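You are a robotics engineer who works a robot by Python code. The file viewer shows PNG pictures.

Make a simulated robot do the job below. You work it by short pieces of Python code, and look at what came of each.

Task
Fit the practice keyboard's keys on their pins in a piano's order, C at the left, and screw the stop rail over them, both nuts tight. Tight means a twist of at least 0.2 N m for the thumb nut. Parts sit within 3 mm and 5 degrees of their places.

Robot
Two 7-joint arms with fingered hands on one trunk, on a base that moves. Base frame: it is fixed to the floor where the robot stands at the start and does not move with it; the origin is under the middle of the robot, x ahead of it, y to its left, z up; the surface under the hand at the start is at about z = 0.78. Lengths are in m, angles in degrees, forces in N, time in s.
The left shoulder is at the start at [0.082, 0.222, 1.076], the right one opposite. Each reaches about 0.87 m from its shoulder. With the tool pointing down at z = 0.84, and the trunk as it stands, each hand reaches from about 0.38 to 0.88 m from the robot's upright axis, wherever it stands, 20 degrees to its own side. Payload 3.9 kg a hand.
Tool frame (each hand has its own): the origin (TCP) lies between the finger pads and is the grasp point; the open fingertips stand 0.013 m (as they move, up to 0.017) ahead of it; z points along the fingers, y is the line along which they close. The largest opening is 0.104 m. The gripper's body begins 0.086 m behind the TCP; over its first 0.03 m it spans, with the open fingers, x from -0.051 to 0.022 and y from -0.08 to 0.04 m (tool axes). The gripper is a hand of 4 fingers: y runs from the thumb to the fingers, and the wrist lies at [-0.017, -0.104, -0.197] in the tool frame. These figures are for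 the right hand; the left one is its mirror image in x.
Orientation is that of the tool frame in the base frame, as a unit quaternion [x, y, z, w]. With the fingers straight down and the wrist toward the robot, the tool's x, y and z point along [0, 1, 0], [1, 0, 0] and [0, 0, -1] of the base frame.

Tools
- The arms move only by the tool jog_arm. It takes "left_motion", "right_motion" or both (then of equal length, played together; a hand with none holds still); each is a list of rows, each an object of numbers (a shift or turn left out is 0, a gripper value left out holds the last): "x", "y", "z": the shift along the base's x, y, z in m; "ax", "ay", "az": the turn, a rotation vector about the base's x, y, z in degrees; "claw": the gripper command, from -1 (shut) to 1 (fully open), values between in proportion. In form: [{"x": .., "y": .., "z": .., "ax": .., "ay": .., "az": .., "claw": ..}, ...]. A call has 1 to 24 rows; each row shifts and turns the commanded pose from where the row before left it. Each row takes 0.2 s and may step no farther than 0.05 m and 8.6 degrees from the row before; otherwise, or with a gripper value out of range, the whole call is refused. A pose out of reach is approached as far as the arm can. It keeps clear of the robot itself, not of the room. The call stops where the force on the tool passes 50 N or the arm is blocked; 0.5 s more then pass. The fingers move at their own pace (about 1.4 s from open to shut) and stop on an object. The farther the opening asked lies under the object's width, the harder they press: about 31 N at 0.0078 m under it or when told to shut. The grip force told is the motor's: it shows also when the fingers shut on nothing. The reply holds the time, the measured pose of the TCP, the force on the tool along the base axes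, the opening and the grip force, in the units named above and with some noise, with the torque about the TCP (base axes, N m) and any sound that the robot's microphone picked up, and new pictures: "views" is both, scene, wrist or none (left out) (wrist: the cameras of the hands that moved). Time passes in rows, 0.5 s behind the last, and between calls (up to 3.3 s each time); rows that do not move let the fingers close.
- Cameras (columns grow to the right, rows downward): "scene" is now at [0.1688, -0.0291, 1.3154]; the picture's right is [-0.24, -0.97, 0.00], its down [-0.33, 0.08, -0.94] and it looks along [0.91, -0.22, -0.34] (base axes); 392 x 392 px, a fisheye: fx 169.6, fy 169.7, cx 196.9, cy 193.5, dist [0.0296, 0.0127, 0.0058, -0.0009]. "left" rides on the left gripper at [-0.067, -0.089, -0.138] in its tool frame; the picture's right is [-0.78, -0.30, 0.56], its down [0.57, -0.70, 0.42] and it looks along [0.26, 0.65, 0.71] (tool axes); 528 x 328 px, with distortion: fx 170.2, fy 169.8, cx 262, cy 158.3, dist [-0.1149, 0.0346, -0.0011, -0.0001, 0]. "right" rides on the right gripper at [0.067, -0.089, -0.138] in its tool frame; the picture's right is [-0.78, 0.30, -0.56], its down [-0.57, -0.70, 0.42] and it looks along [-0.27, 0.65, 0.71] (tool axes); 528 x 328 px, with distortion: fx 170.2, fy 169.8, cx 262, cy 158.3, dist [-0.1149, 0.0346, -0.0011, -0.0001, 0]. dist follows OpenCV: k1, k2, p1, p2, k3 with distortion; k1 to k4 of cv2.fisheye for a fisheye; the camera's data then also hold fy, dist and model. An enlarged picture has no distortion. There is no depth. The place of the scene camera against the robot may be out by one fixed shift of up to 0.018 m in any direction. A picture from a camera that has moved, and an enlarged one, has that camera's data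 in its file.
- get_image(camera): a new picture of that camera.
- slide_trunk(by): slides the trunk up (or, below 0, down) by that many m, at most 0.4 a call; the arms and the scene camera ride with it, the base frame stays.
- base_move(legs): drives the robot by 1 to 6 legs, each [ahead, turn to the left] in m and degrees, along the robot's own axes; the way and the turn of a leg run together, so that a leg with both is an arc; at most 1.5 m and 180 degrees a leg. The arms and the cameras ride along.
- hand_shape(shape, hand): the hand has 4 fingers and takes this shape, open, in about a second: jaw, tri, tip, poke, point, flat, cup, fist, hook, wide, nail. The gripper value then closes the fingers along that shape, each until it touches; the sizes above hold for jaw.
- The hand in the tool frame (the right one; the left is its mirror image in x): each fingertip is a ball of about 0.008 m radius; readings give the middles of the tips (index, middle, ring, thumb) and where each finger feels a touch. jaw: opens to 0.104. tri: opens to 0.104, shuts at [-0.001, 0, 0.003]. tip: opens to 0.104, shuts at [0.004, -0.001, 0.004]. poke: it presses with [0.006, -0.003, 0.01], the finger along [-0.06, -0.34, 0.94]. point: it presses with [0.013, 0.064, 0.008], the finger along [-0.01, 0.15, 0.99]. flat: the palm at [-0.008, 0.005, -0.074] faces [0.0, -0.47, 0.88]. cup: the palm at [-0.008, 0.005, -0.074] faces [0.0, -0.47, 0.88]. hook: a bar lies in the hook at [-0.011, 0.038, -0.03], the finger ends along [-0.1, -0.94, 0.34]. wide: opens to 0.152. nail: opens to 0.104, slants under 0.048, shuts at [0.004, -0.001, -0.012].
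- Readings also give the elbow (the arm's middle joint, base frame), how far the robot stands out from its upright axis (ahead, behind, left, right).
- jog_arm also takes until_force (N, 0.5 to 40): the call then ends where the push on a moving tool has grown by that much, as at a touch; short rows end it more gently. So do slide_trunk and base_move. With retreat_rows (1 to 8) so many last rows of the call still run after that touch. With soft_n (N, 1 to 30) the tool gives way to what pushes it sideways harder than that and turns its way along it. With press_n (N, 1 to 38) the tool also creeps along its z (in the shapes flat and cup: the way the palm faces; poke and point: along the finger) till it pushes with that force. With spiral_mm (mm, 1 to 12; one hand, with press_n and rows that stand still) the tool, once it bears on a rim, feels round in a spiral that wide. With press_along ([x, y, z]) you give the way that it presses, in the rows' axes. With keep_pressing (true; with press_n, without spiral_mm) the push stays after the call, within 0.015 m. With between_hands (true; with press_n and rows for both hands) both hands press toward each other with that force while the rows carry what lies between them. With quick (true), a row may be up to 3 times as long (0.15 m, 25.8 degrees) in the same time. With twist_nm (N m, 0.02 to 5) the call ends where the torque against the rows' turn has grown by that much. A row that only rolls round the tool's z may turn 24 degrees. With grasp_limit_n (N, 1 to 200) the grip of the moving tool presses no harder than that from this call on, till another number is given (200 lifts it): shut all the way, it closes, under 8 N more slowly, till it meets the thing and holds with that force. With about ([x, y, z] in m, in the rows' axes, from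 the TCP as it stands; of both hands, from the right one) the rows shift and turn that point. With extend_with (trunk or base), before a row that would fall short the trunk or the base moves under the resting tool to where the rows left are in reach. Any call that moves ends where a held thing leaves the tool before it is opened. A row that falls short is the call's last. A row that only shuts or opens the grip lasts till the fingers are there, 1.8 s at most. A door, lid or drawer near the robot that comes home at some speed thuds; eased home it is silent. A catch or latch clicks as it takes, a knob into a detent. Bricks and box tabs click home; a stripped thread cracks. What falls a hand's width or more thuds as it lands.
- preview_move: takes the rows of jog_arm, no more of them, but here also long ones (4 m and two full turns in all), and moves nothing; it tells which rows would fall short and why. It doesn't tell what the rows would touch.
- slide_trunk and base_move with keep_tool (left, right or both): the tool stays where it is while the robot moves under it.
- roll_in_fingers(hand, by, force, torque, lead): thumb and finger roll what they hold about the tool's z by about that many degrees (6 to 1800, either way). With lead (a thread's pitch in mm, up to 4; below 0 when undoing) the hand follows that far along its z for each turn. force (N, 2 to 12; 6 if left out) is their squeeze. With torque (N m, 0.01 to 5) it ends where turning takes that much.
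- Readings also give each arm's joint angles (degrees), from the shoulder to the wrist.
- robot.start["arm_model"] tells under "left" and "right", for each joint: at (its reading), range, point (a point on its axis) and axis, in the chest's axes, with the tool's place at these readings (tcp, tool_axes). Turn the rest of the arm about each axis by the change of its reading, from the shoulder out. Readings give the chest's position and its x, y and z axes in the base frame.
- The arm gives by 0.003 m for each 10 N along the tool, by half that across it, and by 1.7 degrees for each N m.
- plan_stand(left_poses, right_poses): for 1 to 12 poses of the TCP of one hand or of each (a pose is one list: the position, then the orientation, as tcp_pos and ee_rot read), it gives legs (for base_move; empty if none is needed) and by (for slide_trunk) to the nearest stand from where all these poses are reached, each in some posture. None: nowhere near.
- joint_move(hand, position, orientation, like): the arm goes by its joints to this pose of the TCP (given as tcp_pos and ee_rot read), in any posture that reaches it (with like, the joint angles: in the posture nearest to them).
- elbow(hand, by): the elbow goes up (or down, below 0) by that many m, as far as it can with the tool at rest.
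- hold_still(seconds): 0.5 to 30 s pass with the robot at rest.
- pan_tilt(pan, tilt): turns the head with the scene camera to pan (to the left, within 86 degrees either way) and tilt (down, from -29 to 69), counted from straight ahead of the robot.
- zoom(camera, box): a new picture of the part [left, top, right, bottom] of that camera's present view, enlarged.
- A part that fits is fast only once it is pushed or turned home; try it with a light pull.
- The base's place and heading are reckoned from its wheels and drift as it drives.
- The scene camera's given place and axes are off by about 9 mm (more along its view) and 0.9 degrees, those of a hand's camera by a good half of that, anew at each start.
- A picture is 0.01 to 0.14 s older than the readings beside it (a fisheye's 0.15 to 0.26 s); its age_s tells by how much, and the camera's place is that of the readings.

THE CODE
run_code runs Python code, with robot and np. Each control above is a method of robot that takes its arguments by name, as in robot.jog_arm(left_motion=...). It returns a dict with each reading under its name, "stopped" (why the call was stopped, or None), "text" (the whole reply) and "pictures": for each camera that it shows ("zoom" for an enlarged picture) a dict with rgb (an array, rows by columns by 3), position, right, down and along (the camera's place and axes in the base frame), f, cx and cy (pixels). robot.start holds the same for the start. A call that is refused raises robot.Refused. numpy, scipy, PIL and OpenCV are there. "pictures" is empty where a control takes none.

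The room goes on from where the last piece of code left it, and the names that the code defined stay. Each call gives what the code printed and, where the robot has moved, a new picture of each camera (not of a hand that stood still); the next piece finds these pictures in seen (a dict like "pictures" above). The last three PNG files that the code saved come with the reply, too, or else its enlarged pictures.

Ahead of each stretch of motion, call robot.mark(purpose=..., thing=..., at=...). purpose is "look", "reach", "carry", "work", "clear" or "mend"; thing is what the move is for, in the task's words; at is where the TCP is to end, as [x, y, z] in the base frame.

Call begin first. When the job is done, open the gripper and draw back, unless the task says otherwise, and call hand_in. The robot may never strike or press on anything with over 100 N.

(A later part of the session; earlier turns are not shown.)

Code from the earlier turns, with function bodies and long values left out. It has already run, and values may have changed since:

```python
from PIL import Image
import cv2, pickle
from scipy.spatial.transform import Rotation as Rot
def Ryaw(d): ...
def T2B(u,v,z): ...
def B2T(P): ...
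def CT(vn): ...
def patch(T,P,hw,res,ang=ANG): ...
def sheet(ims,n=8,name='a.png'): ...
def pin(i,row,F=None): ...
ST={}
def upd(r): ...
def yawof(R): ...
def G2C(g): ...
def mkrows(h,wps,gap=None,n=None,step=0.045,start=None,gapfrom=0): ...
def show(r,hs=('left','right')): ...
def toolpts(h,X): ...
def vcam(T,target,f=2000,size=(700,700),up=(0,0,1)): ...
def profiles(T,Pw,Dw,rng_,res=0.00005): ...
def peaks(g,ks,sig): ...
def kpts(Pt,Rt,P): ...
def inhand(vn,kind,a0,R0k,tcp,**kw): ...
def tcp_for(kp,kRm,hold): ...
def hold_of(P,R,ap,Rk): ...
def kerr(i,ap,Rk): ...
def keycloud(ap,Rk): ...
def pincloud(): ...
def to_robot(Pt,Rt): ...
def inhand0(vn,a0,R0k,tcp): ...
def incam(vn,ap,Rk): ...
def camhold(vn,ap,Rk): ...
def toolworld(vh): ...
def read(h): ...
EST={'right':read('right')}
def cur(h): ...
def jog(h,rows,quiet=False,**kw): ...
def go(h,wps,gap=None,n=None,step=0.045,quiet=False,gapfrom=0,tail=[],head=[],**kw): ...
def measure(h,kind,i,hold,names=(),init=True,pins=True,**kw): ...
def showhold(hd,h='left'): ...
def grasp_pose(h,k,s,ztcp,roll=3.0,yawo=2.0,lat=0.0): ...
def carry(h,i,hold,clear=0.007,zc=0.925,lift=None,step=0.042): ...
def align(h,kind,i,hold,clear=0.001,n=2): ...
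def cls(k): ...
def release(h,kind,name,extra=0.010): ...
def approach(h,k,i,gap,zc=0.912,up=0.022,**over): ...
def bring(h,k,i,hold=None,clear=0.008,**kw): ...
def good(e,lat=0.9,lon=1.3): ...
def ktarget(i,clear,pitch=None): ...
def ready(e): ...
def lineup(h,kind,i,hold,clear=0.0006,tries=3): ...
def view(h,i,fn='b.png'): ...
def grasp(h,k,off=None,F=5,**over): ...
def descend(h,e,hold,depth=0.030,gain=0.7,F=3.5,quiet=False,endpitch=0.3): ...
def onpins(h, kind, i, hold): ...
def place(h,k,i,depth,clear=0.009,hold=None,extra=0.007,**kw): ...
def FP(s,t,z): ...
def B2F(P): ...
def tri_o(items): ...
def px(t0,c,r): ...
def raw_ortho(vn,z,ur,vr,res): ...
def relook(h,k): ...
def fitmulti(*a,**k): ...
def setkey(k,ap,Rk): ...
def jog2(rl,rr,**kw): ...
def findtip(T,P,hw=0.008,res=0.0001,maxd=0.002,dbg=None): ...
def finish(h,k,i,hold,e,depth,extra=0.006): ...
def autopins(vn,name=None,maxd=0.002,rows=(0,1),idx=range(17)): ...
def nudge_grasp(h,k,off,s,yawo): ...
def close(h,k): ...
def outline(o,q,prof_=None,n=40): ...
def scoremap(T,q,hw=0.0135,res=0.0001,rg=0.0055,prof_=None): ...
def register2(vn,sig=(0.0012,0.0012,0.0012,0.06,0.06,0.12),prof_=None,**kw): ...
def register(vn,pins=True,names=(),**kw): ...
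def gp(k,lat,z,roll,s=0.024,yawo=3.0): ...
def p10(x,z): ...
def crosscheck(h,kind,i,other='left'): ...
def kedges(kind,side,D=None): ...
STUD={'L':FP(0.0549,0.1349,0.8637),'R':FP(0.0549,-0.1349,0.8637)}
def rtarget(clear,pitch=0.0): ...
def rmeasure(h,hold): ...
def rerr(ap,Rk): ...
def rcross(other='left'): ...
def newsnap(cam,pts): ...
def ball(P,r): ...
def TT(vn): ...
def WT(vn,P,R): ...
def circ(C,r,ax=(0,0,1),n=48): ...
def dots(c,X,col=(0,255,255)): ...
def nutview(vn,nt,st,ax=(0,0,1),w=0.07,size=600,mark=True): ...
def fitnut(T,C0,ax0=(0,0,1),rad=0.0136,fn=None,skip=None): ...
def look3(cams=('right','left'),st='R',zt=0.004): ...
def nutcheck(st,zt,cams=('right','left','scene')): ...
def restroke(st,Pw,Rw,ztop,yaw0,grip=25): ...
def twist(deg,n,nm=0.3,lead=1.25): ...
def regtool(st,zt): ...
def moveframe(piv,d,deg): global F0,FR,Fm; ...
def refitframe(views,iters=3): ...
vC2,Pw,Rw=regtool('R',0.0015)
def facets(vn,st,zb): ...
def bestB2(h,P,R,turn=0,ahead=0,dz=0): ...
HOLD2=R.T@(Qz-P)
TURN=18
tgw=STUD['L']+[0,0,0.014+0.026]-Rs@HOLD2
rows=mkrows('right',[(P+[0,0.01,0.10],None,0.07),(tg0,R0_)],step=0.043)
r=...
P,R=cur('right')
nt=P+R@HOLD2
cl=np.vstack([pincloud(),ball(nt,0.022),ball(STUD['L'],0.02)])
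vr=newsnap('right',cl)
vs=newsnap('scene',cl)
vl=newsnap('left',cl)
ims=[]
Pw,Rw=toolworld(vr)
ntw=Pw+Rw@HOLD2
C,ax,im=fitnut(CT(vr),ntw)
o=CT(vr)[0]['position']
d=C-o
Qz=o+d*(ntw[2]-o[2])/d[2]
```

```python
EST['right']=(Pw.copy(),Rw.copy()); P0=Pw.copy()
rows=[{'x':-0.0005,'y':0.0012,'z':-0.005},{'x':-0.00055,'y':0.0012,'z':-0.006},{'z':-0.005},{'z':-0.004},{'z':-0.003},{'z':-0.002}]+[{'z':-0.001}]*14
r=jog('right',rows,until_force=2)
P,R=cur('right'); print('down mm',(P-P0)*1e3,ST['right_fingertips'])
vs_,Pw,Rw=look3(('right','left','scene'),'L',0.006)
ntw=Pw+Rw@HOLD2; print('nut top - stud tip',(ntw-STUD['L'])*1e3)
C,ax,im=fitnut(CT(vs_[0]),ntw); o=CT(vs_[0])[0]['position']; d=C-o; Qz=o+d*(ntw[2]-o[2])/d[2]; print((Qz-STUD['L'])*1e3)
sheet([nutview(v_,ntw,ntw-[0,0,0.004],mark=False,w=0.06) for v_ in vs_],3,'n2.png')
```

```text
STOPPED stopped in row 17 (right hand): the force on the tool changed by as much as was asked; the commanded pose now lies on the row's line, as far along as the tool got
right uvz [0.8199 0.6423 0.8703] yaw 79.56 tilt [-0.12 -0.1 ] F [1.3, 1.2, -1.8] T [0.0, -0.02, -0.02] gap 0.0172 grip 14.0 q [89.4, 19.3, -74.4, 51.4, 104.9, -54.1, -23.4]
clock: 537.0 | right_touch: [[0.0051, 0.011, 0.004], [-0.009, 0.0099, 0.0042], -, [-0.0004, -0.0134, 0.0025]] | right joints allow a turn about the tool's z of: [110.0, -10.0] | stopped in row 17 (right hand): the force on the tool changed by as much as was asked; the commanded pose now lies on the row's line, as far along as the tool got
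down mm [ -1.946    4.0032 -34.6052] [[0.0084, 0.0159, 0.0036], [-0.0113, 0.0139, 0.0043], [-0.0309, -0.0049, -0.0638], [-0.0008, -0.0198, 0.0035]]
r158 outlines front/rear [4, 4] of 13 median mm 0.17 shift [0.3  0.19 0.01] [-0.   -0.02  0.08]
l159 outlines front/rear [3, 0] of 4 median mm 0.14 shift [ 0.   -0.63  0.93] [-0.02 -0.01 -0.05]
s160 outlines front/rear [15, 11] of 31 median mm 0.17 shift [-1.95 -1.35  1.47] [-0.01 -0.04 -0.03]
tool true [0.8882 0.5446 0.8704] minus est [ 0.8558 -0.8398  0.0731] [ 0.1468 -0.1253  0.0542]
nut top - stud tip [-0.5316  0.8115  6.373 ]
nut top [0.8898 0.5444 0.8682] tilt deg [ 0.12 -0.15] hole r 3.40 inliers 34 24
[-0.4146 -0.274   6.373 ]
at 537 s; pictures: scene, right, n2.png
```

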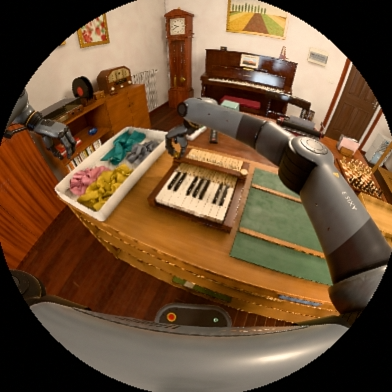

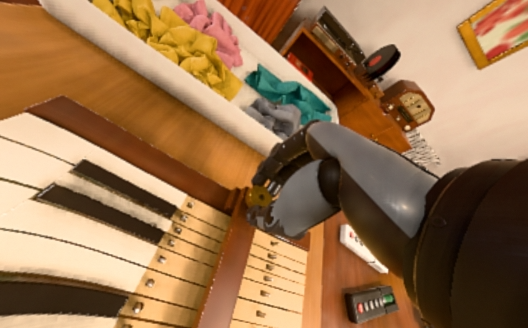

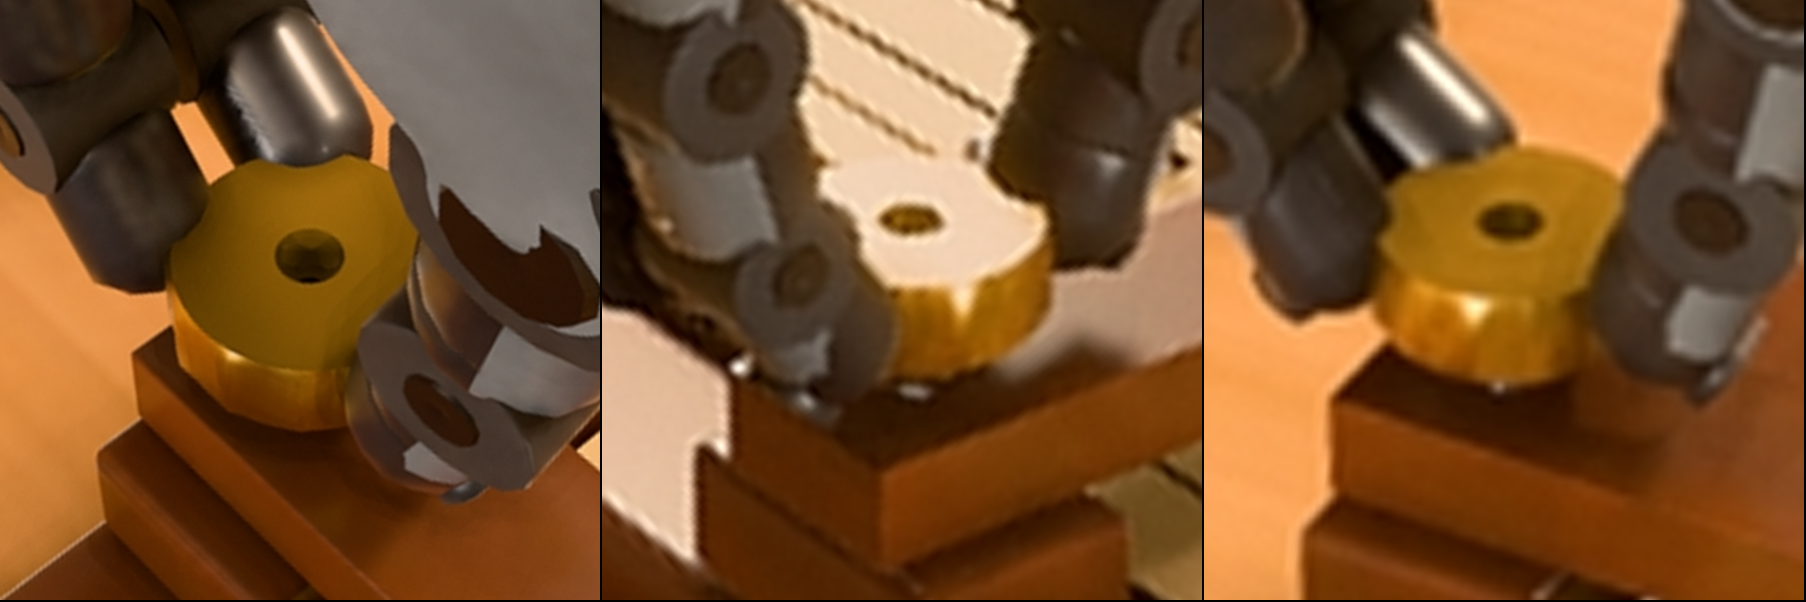

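```python
EST['right']=(Pw.copy(),Rw.copy()); print(STUD['L'],Pw)
robot.mark(purpose='work',thing='thumb nut',at=[float(STUD['L'][0]),float(STUD['L'][1]),0.865])
def rep1(tag,r):
    print(tag,'yaw %.1f'%yawof(read('right')[1]),'P-stud',np.round((read('right')[0]-STUD['L'])*1e3,1),'F',ST['right_ft_force'],'Tz',ST['right_ft_torque'][2],'gap',ST['right_finger_gap'],'grip',ST['right_gripper_force'],'q',np.round(ST['right_joint angles']),'t',ST['clock'],r['stopped'] or '')
def cycle(shift,sweep=104.0,grip=12,nm=0.2):
    rows=[{'claw':G2C(0.036)},{'x':float(shift[0]),'y':float(shift[1]),'z':float(shift[2]),'az':6.0}]+[{'az':(sweep-12)/8}]*8+[{'az':6.0},{'claw':-1},{'az':-6.0}]+[{'az':-(sweep-12)/8}]*8+[{'az':-6.0}]
    r=upd(robot.jog_arm(right_motion=rows,grasp_limit_n=grip,twist_nm=nm)); EST['right']=read('right'); return r
d=STUD['L']-Pw
rows=[{'x':float(d[0])/12,'y':float(d[1])/12*0.5,'z':-0.0007/12,'az':-99.6/12} for _ in range(12)]
r=upd(robot.jog_arm(right_motion=rows,twist_nm=0.2)); EST['right']=read('right'); rep1('first',r)
vn_,Pw,Rw=regtool('L',0.005); print('registered TCP - stud',(Pw-STUD['L'])*1e3)
if not r['stopped'] and np.hypot(*ST['right_ft_force'][:2])<4.5:
    sh=np.clip((STUD['L']-Pw)*0.5,-0.001,0.001); sh[2]=-0.0004
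    r=cycle(sh); rep1('cycle',r)
    vn2,Pw,Rw=regtool('L',0.005); print('registered TCP - stud',(Pw-STUD['L'])*1e3)
def holeview(vn,st,zt):
    T=CT(vn); nt=STUD[st]+[0,0,zt]; d=np.linalg.norm(nt-T[0]['position'])
    c=vcam(T,nt,f=450*d/0.03,size=(450,450)); im=c['rgb'].astype(float); return np.clip((im/255)**0.7*255,0,255).astype(np.uint8)
sheet([holeview(v_,'L',0.005) for v_ in (vs_[0],vn_,vn2)],3,'n2.png')
```

```text
[0.8891 0.5437 0.8637] [0.8882 0.5446 0.8704]
first yaw -20.1 P-stud [-0.7  1.5  6.9] F [1.2, 2.5, 1.7] Tz 0.05 gap 0.0171 grip 13.9 q [100.   4. -97.  49.  75. -79. 101.] t 539.8 
r161 outlines front/rear [8, 0] of 8 median mm 0.07 shift [ 0.78 -0.51  0.41] [-0.01 -0.01 -0.02]
registered TCP - stud [0.9132 0.6228 5.7825]
cycle yaw -20.0 P-stud [-1.4 -0.5  4.3] F [-0.8, 0.9, 0.2] Tz 0.05 gap 0.0192 grip 12.2 q [ 102.    5. -100.   51.   77.  -77.  102.] t 546.7 
r162 outlines front/rear [8, 0] of 8 median mm 0.08 shift [0.89 0.22 0.59] [-0.01 -0.01  0.04]
registered TCP - stud [ 0.1715 -0.1387  3.6883]
at 547 s; pictures: scene, right, n2.png
```

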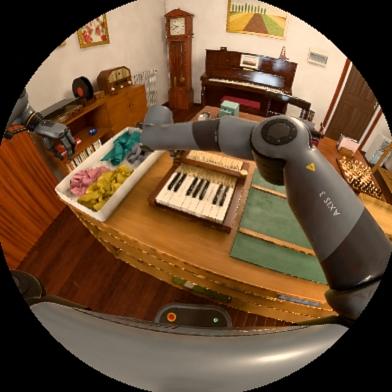

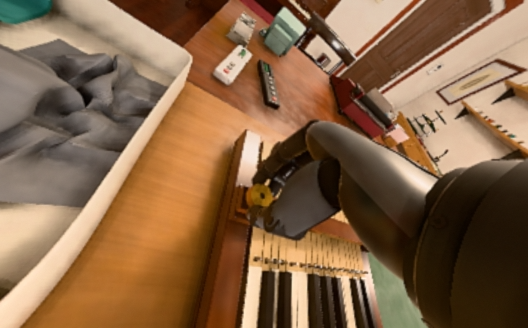

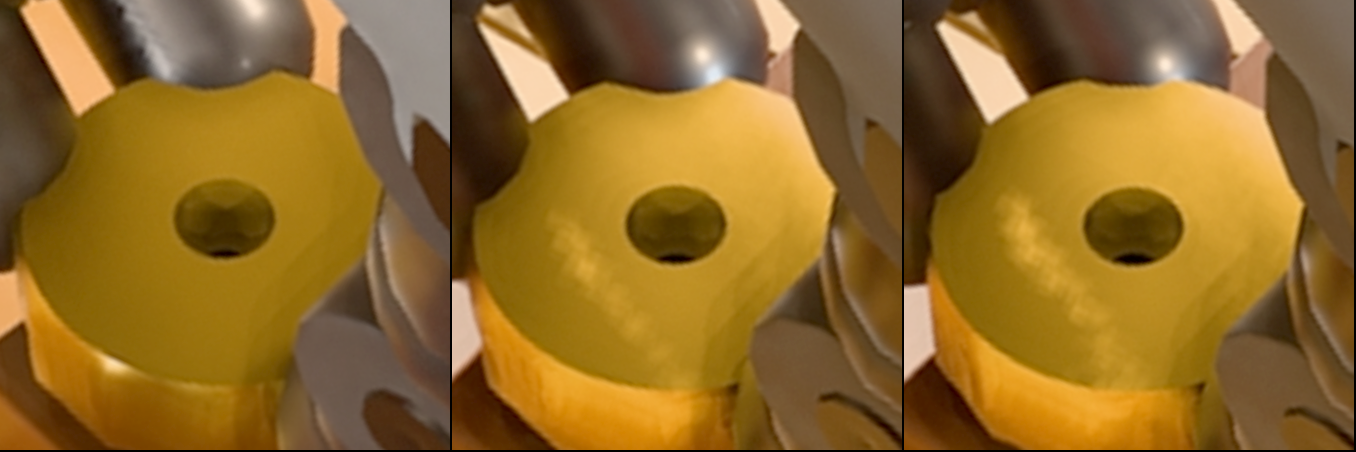

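```python
ZT=0.0050; LOG=[]
def runcycles(n):
    global ZT,Pw,Rw,vlast
    for k in range(n):
        want=STUD['L']+[0,0,max(ZT-0.0003-0.0009,0.0016)]
        sh=np.clip((want-Pw)*0.5,-0.0008,0.0008)
        r=cycle(sh); ZT-=0.00028; rep1('c',r)
        vlast,Pw,Rw=regtool('L',ZT); LOG.append(vlast)
        if register.n<4: Pw=read('right')[0]+[0.001,0,-0.0006]
        print('   registered TCP - stud',np.round((Pw-STUD['L'])*1e3,1),'nut est %.1f'%(ZT*1e3))
        if r['stopped'] or ST['right_ft_torque'][2]>0.11 or np.linalg.norm(ST['right_ft_force'])>5 or ST['right_finger_gap']<0.013: return False
    return True
ok=runcycles(7)
sheet([holeview(v_,'L',ZT) for v_ in LOG[-4:]],4,'n2.png')
```

```text
c yaw -20.1 P-stud [-1.6 -0.9  4.5] F [1.2, 2.7, 0.5] Tz 0.03 gap 0.0188 grip 12.2 q [ 103.    5. -102.   51.   80.  -76.  102.] t 553.8 
r163 outlines front/rear [8, 0] of 8 median mm 0.09 shift [0.93 0.09 0.38] [-0.01 -0.01  0.03]
   registered TCP - stud [ 0.1 -0.7  3.7] nut est 4.7
c yaw -20.3 P-stud [-1.5 -1.   4.5] F [1.4, -2.2, -0.2] Tz 0.02 gap 0.019 grip 12.1 q [ 105.    4. -105.   50.   84.  -75.  102.] t 560.4 
r164 outlines front/rear [8, 0] of 8 median mm 0.06 shift [ 0.49  0.52 -0.43] [ 0.01 -0.    0.02]
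   registered TCP - stud [ 0.2 -0.1  4.4] nut est 4.4
c yaw -20.2 P-stud [-1.6 -0.1  4.2] F [0.8, 0.1, -0.8] Tz 0.03 gap 0.0196 grip 12.0 q [ 107.    4. -109.   50.   88.  -73.  102.] t 567.0 
r165 outlines front/rear [8, 0] of 8 median mm 0.05 shift [0.87 0.   0.52] [-0.01 -0.01  0.  ]
   registered TCP - stud [0.  0.8 3.9] nut est 4.2
c yaw -20.4 P-stud [-1.   1.5  4.9] F [2.2, 2.1, 0.8] Tz 0.03 gap 0.017 grip 12.0 q [ 108.    3. -112.   50.   91.  -71.  103.] t 574.1 
r166 outlines front/rear [7, 0] of 7 median mm 0.10 shift [ 0.9  -0.12  0.43] [-0.   -0.01  0.01]
   registered TCP - stud [0.7 0.3 3.3] nut est 3.9
c yaw -20.2 P-stud [-1.6  1.1  4.6] F [2.0, 2.9, -0.3] Tz 0.02 gap 0.0186 grip 11.6 q [ 109.    3. -113.   51.   92.  -71.  103.] t 581.0 
r167 outlines front/rear [8, 0] of 8 median mm 0.06 shift [ 2.01  1.15 -0.6 ] [ 0.01 -0.01  0.05]
   registered TCP - stud [-0.1  0.5  3.2] nut est 3.6
c yaw -20.1 P-stud [-1.5  1.3  4.2] F [2.5, 2.4, 0.2] Tz 0.01 gap 0.0192 grip 11.9 q [ 110.    3. -115.   52.   95.  -69.  103.] t 587.8 
r168 outlines front/rear [7, 1] of 8 median mm 0.12 shift [0.91 0.23 0.74] [-0.01  0.    0.04]
   registered TCP - stud [0.  0.7 2.8] nut est 3.3
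c yaw -20.2 P-stud [-1.3  0.4  2.8] F [1.4, 4.5, -0.7] Tz 0.05 gap 0.02 grip 11.8 q [ 110.    3. -116.   52.   95.  -69.  103.] t 594.7 
r169 outlines front/rear [7, 0] of 7 median mm 0.06 shift [0.88 0.09 0.57] [-0.01 -0.01  0.02]
   registered TCP - stud [-0.3 -0.1  2.4] nut est 3.0
at 595 s; pictures: scene, n2.png
```

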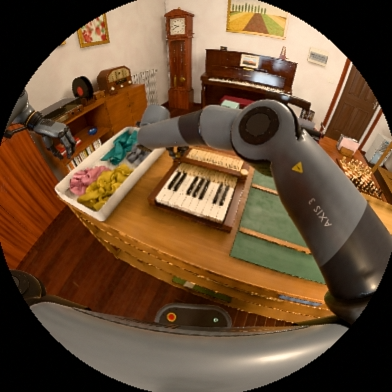

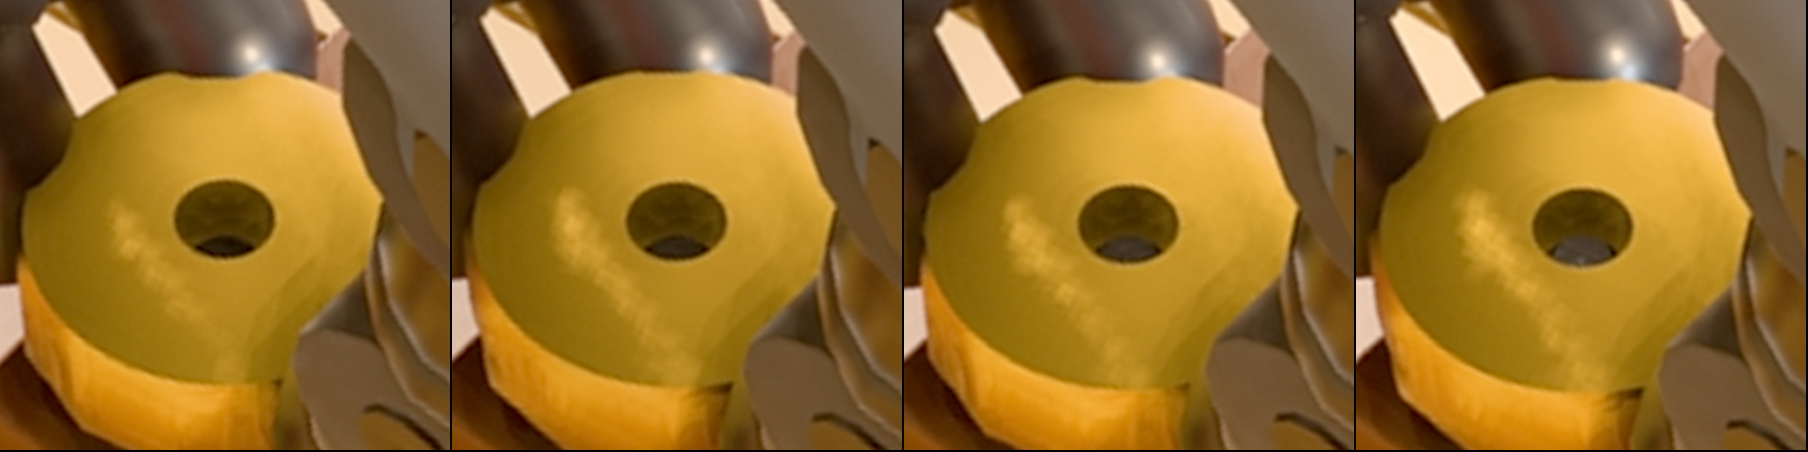

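```python
GC=np.array([-0.0012,0.0003,0]); ZT=0.0033
def cycle(shift,sweep=104.0,grip=12,nm=0.2):
    rows=[{'claw':G2C(0.036)},{'x':float(shift[0]),'y':float(shift[1]),'z':float(shift[2]),'az':6.0}]+[{'az':(sweep-12)/8}]*8+[{'az':6.0},{'claw':-1},{'az':-6.0}]+[{'az':-(sweep-12)/8}]*8+[{'az':-6.0}]
    ab=list(map(float,read('right')[1]@GC))
    try:
        r=upd(robot.jog_arm(right_motion=rows,grasp_limit_n=grip,twist_nm=nm,about=ab))
    except robot.Refused as e:
        if not cycle.told: print('refused:',e); cycle.told=True
        n=13; r=upd(robot.jog_arm(right_motion=[{'claw':G2C(0.036)}]+[{'x':float(shift[0])/n,'y':float(shift[1])/n,'z':float(shift[2])/n,'az':sweep/n}]*n+[{'claw':-1}],grasp_limit_n=grip,about=ab))
        if not r['stopped']: r=upd(robot.jog_arm(right_motion=[{'az':-sweep/n}]*n,twist_nm=nm,about=list(map(float,read('right')[1]@GC))))
    EST['right']=read('right'); return r
cycle.told=False
def runcycles(n):
    global ZT,Pw,Rw,vlast
    for k in range(n):
        want=STUD['L']+[0,0,max(ZT-0.0003-0.0009,0.0016)]-Rw@GC
        sh=np.clip((want-Pw)*0.6,-0.001,0.001)
        r=cycle(sh); ZT-=0.00028; rep1('c',r)
        vlast,Pw,Rw=regtool('L',ZT); LOG.append(vlast)
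        if register.n<4: Pw=read('right')[0]+[0.001,0,-0.0006]
        print('   registered TCP - stud',np.round((Pw-STUD['L'])*1e3,1),'nut est %.1f'%(ZT*1e3))
        if r['stopped'] or ST['right_ft_torque'][2]>0.11 or np.linalg.norm(ST['right_ft_force'])>5 or ST['right_finger_gap']<0.013: return False
    return True
ok=runcycles(5)
sheet([holeview(v_,'L',ZT) for v_ in LOG[-4:]],4,'n2.png')
```

```text
c yaw -20.0 P-stud [-1.5  2.1  2.6] F [3.5, 4.5, 0.5] Tz 0.02 gap 0.0181 grip 11.8 q [ 111.    2. -117.   50.   96.  -68.  102.] t 602.5 
r170 outlines front/rear [8, 0] of 8 median mm 0.11 shift [ 1.28  0.86 -0.19] [ 0.   -0.01  0.04]
   registered TCP - stud [0.8 1.6 2.3] nut est 3.0
at 602 s; pictures: scene, n2.png
```

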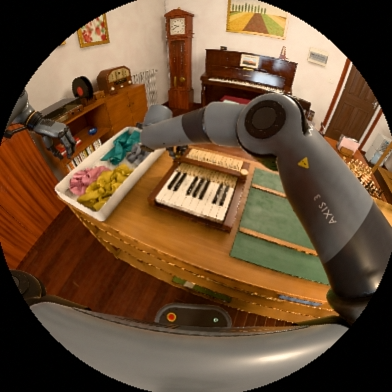

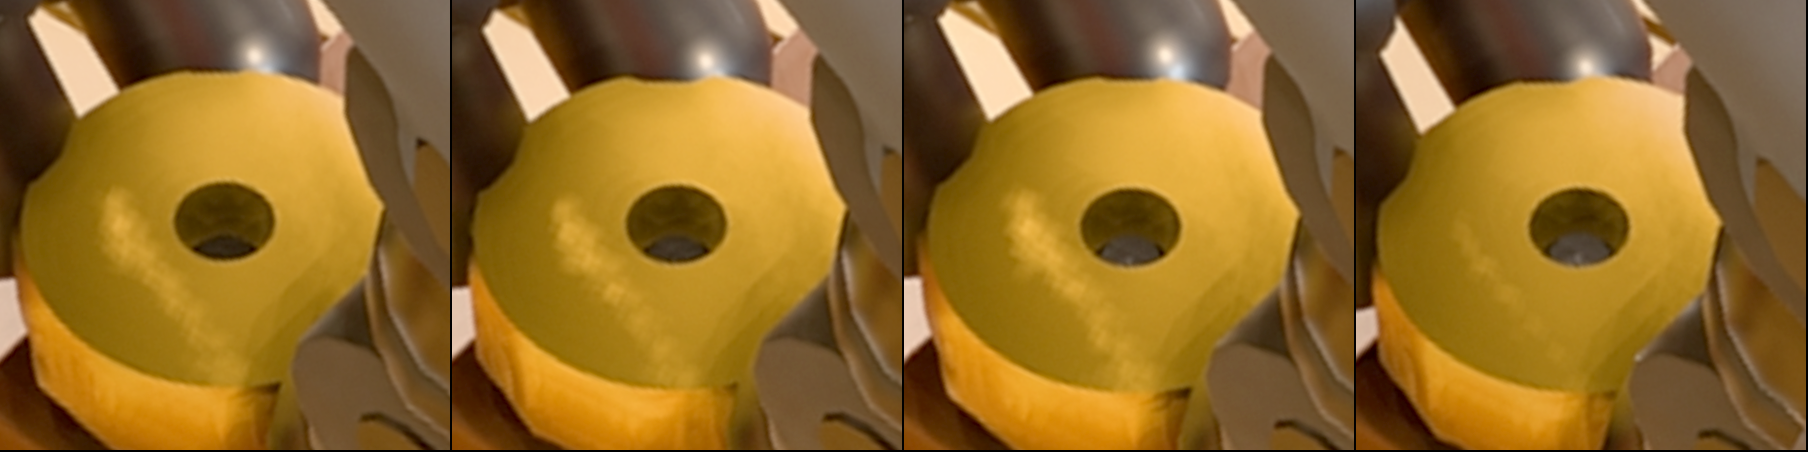

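```python
def runcycles(n):
    global ZT,Pw,Rw,vlast
    for k in range(n):
        F=np.r_[ST['right_ft_force'][:2],0]
        sh=Rot.from_euler('z',-38,degrees=True).apply(F)*0.00018
        if np.linalg.norm(F)<1.5: sh=sh*0
        sh[2]=np.clip((STUD['L'][2]+max(ZT-0.0003-0.0009,0.0017)-Pw[2])*0.6,-0.0006,0.0006)
        r=cycle(sh); ZT-=0.00028; rep1('c',r)
        vlast,Pw,Rw=regtool('L',ZT); LOG.append(vlast)
        if register.n<4: Pw=read('right')[0]+[0.001,0,-0.0006]
        print('   shift',np.round(sh*1e3,1),'registered TCP - stud',np.round((Pw-STUD['L'])*1e3,1),'nut est %.1f'%(ZT*1e3))
        if r['stopped'] or ST['right_ft_torque'][2]>0.11 or np.linalg.norm(ST['right_ft_force'])>5.5 or ST['right_finger_gap']<0.013: return False
    return True
ok=runcycles(4)
sheet([holeview(v_,'L',ZT) for v_ in LOG[-4:]],4,'n2.png')
```

```text
c yaw -20.2 P-stud [0.1 0.6 2.7] F [0.8, 3.2, 0.3] Tz 0.01 gap 0.0172 grip 11.8 q [ 110.    2. -115.   50.   95.  -70.  102.] t 609.9 
r171 outlines front/rear [7, 1] of 8 median mm 0.15 shift [ 1.65  0.21 -0.61] [-0.    0.    0.09]
   shift [ 1.   0.3 -0.3] registered TCP - stud [0.7 0.1 0.8] nut est 2.7
c yaw -20.0 P-stud [-1.6  1.2  2.4] F [-2.5, 0.0, -0.5] Tz 0.01 gap 0.0173 grip 12.0 q [ 110.    2. -116.   50.   96.  -69.  102.] t 616.7 
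r172 outlines front/rear [7, 0] of 7 median mm 0.07 shift [ 1.12 -0.62  1.04] [-0.01 -0.01  0.04]
   shift [0.5 0.4 0.5] registered TCP - stud [1.  0.8 2.1] nut est 2.5
c yaw -20.0 P-stud [-1.4  1.4  2.3] F [-1.1, -0.1, -0.1] Tz 0.02 gap 0.0176 grip 8.8 q [ 111.    1. -117.   49.   97.  -69.  102.] t 623.8 
r173 outlines front/rear [6, 0] of 8 median mm 0.09 shift [ 1.65 -0.02 -0.26] [-0.01 -0.01 -0.02]
   shift [-0.4  0.3 -0.3] registered TCP - stud [0.7 0.9 1.4] nut est 2.2
c yaw -20.0 P-stud [-1.2  0.1  2.3] F [-1.3, 0.2, 0.7] Tz 0.02 gap 0.0187 grip 11.7 q [ 111.    1. -117.   49.   97.  -69.  102.] t 630.8 
r174 outlines front/rear [7, 1] of 8 median mm 0.08 shift [ 0.77 -0.48 -1.01] [ 0.   -0.01 -0.04]
   shift [-0.   0.   0.2] registered TCP - stud [0.4 0.5 1.9] nut est 1.9
at 631 s; pictures: scene, n2.png
```

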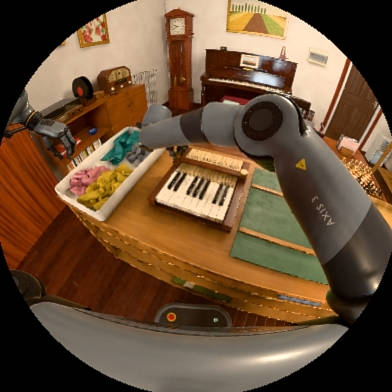

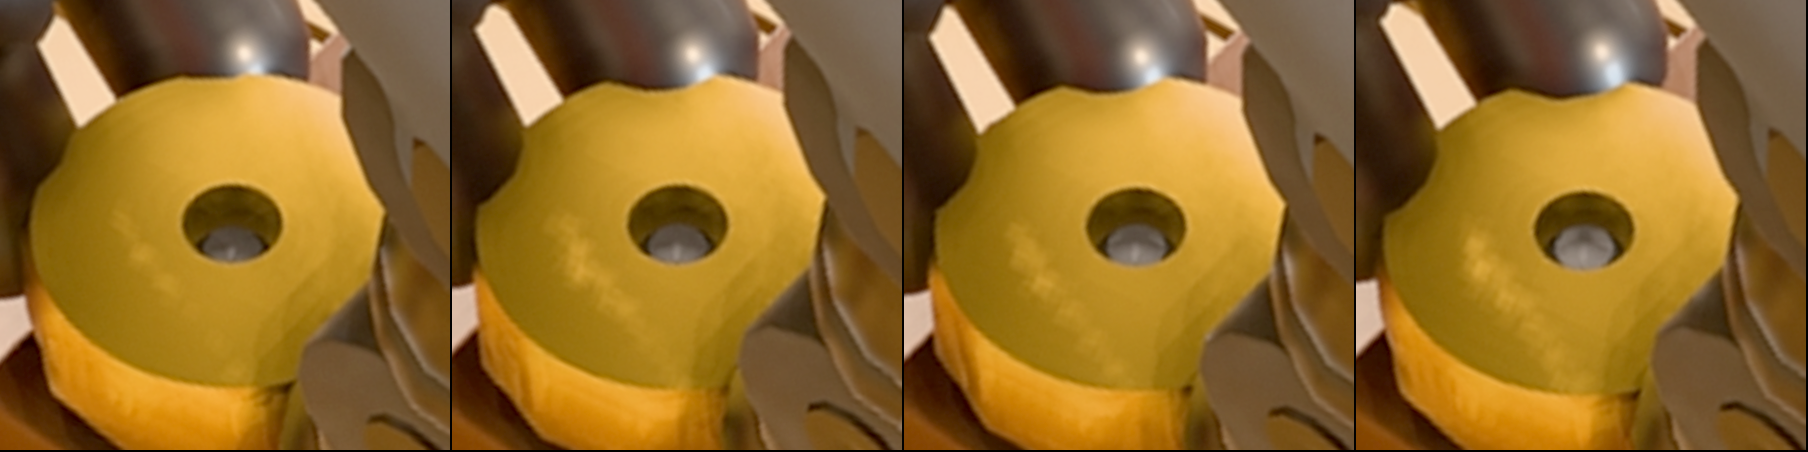

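```python
def back(shift,sweep,grip):
    n=int(np.ceil((sweep-12)/11.5))
    rows=[{'claw':G2C(0.036)},{'x':float(shift[0]),'y':float(shift[1]),'z':float(shift[2]),'az':6.0}]+[{'az':(sweep-12)/n}]*n+[{'az':6.0},{'claw':-1},{'x':0}]
    r=upd(robot.jog_arm(right_motion=rows,grasp_limit_n=grip,about=list(map(float,read('right')[1]@GC)))); EST['right']=read('right'); return r
def tw(deg,n,nm):
    r=upd(robot.jog_arm(right_motion=[{'az':-deg}]*n,twist_nm=nm,about=list(map(float,read('right')[1]@GC)))); EST['right']=read('right'); return r
r=back([-0.0001,0,-0.0004],104,24); rep1('gripped',r); print(ST['right_touch'],ST['right_fingertips'])
T0=ST['right_ft_torque'][2]
if not r['stopped'] and np.linalg.norm(ST['right_ft_force'])<5:
    r=tw(4.3,24,float(np.clip(0.29-T0,0.22,0.36))); rep1('twist',r); print(ST['right_touch'],ST['right_fingertips'],ST['right_ft_torque'])
vlast,Pw,Rw=regtool('L',0.0014); LOG.append(vlast); print((Pw-STUD['L'])*1e3)
sheet([holeview(v_,'L',0.0015) for v_ in LOG[-2:]]+[holeview(vC2,'R',0.0015)],3,'n2.png')
```

```text
gripped yaw 83.8 P-stud [-2.3 -1.2  3.4] F [-1.2, -0.7, 0.7] Tz -0.01 gap 0.0167 grip 24.2 q [ 92.  17. -78.  45. 115. -55. -33.] t 636.1 
[[0.0061, 0.0117, 0.004], [-0.0088, 0.0123, 0.0037], None, [-0.0007, -0.0121, 0.0042]] [[0.0073, 0.0167, 0.0038], [-0.0111, 0.0164, 0.0044], [-0.0302, -0.0065, -0.0605], [-0.0001, -0.0186, 0.0032]]
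twist yaw -18.7 P-stud [-0.5  1.6  2.3] F [-0.8, 1.1, -0.8] Tz 0.25 gap 0.016 grip 24.2 q [ 110.    3. -115.   51.   93.  -69.  102.] t 642.1 
[[0.0062, 0.0124, 0.0039], [-0.0088, 0.0125, 0.0046], None, [-0.0006, -0.0118, 0.0023]] [[0.0084, 0.0159, 0.0046], [-0.0111, 0.0164, 0.0044], [-0.0298, -0.0039, -0.0641], [-0.0001, -0.0186, 0.0032]] [-0.01, -0.02, 0.25]
r175 outlines front/rear [7, 0] of 7 median mm 0.08 shift [ 0.45 -1.17 -0.8 ] [ 0.01 -0.    0.02]
[0.1303 1.6398 1.7894]
at 642 s; pictures: scene, n2.png
```

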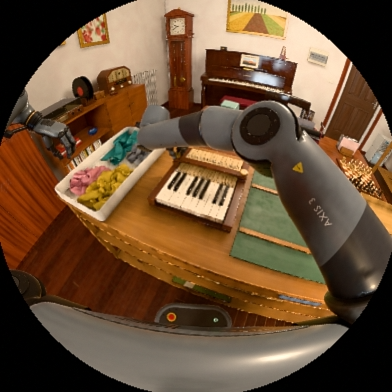

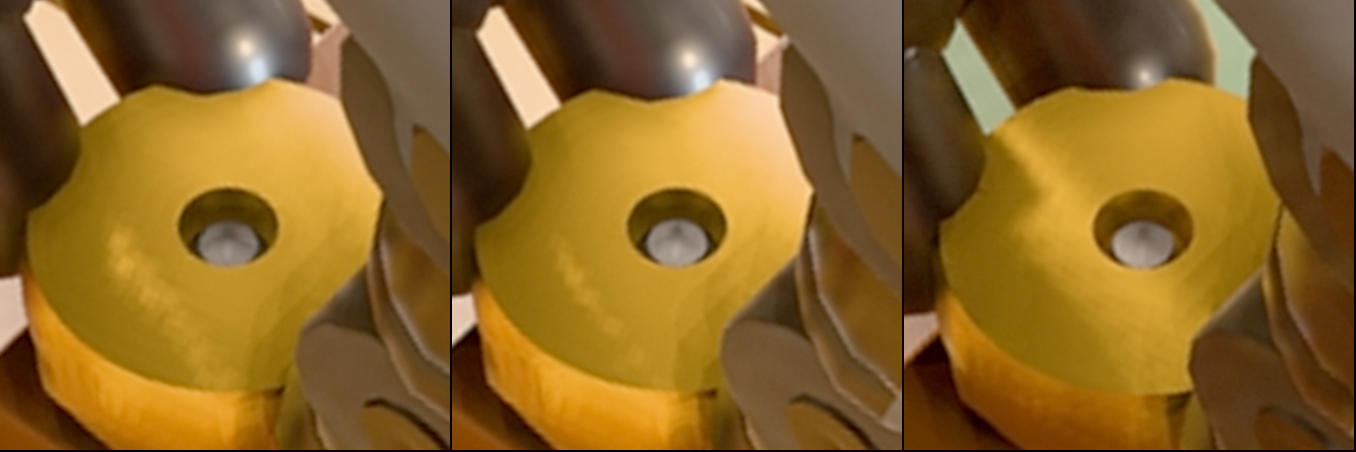

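```python
print(ST["right joints allow a turn about the tool's z of"])
vD0=vlast
r=tw(1.8,6,0.09); rep1('twist',r); print(ST['right_touch'],ST['right_fingertips'],ST['right_ft_torque'])
vlast,Pw,Rw=regtool('L',0.0014); print((Pw-STUD['L'])*1e3)
sheet([facets(v_,'L',0.8552) for v_ in (vD0,vlast)],2,'n2.png')
```

```text
[0.0, -110.0]
twist yaw -29.5 P-stud [-0.3  3.4  2.4] F [-2.9, 1.4, -0.5] Tz 0.32 gap 0.0159 grip 23.9 q [ 105.   -7. -113.   33.   95.  -78.  102.] t 644.1 
[[0.0052, 0.0117, 0.0043], [-0.009, 0.0123, 0.0036], None, [0.0, -0.0135, 0.0032]] [[0.0075, 0.0153, 0.0034], [-0.0111, 0.0164, 0.0044], [-0.0298, -0.0039, -0.0641], [-0.0013, -0.0181, 0.0026]] [0.01, -0.02, 0.32]
r176 outlines front/rear [6, 0] of 6 median mm 0.06 shift [ 0.14 -0.14  0.12] [-0. -0.  0.]
[0.8979 2.271  1.9803]
at 644 s; pictures: scene, right, n2.png
```

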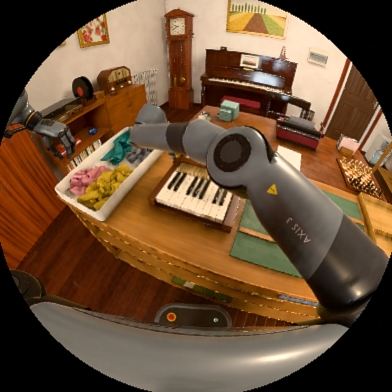

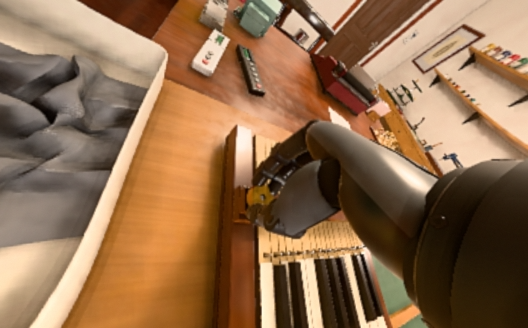

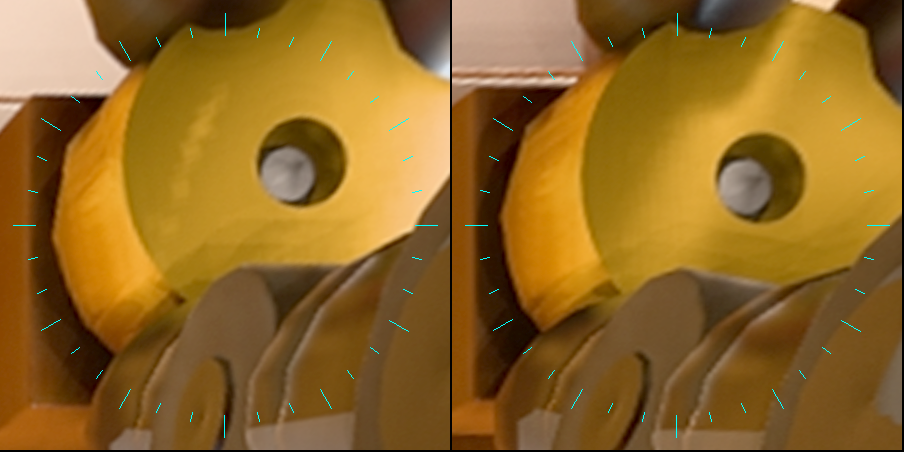

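```python
P,R=cur('right'); end=np.array([0.74,0.10,1.0]); Re=Ryaw(15)
robot.mark(purpose='clear',thing='thumb nut',at=list(map(float,end)))
r=jog('right',[{'claw':G2C(0.044)},{'claw':G2C(0.044)}],quiet=True); rep1('open',r)
P,R=cur('right')
rows=mkrows('right',[(P+[-0.002,-0.002,0.05],None,0.025),(end,Re)],step=0.042,gap=0.08,gapfrom=4)
print(robot.preview_move(right_motion=rows)['text'])
r=jog('right',rows+[{'x':0}])
```

```text
open yaw -30.2 P-stud [0.2 1.1 3.1] F [-0.2, 0.5, 0.4] Tz 0.0 gap 0.0442 grip 0.0 q [ 105.   -7. -113.   32.   95.  -79.  102.] t 645.6 
every row is in reach
right fingertips at the last pose, as now bent (base frame): [[0.766, 0.114, 0.996], [0.772, 0.095, 0.996], [0.741, 0.067, 1.054], [0.71, 0.09, 0.997]]
right uvz [0.7239 0.1831 1.    ] yaw 15.00 tilt [0. 0.] F [0.2, 0.4, -0.3] T [-0.02, -0.03, -0.01] gap 0.0797 grip 0.1 q [143.2, 125.0, -131.1, 143.8, 77.8, -68.5, 45.4]
clock: 649.5 | right joints allow a turn about the tool's z of: [0.0, -210.0]
at 650 s; pictures: scene, right
```

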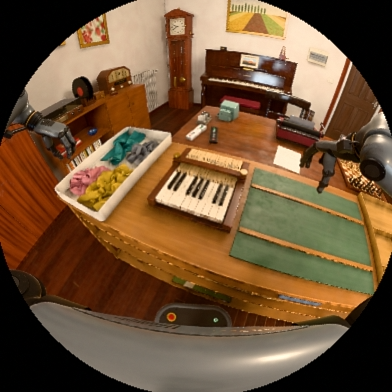

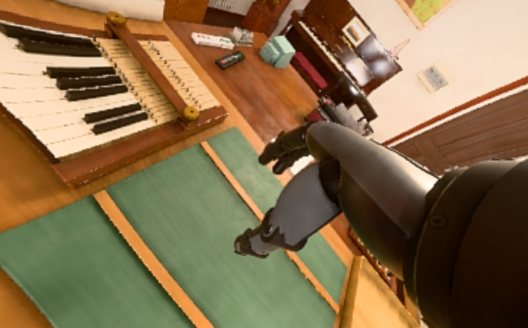

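```python
reg=np.array([T2B(u,v,z) for u in np.arange(0.58,0.93,0.02) for v in np.arange(0.32,0.70,0.02) for z in (0.80,0.865)])
vs=newsnap('scene',reg); vr=newsnap('right',reg); vl=newsnap('left',reg)
refitframe([vs,vr,vl],iters=1)
c0=T2B(0.75,0.505,0.83)
a=vcam(CT(vs),c0,f=2000,size=(1300,950))['rgb']; Image.fromarray(a).save('f1.png')
ims=[]
for st in ('L','R'):
    nt=STUD[st]+[0,0,0.0015]
    ims+=[nutview(v_,nt,nt-[0,0,0.012],mark=False,w=0.08,size=480) for v_ in (vs,vr,vl)]
sheet(ims,3,'f2.png')
b=vcam(CT(vr),c0,f=1000,size=(900,650))['rgb']; c=vcam(CT(vl),c0,f=1400,size=(900,650))['rgb']; sheet([b,c],2,'f3.png')
```

```text
s177 outlines front/rear [16, 10] of 30 median mm 0.20 shift [-1.93 -2.09 -0.81] [-0.03 -0.01 -0.04]
r178 outlines front/rear [12, 11] of 27 median mm 0.12 shift [ 0.56 -0.14  0.92] [-0.02  0.    0.07]
l179 outlines front/rear [3, 2] of 5 median mm 0.09 shift [ 0.01 -1.24  1.05] [-0.02 -0.02  0.17]
frame corr [ 0.8012  1.2782 -0.0183] -0.01641664460520465
s177 outlines front/rear [13, 11] of 30 median mm 0.20 shift [-0.95 -0.68 -0.73] [-0.03  0.01 -0.05]
r178 outlines front/rear [12, 11] of 27 median mm 0.10 shift [1.24 1.17 0.87] [-0.01 -0.    0.05]
l179 outlines front/rear [4, 2] of 7 median mm 0.12 shift [1.15 0.43 1.11] [-0.02 -0.03  0.12]
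stud shifts mm {'L': array([  4.9, -15.4,   0. ]), 'R': array([ -2.3, -15.5,   0. ])} turn -1.538322696891152
at 650 s; pictures: f1.png, f2.png, f3.png
```

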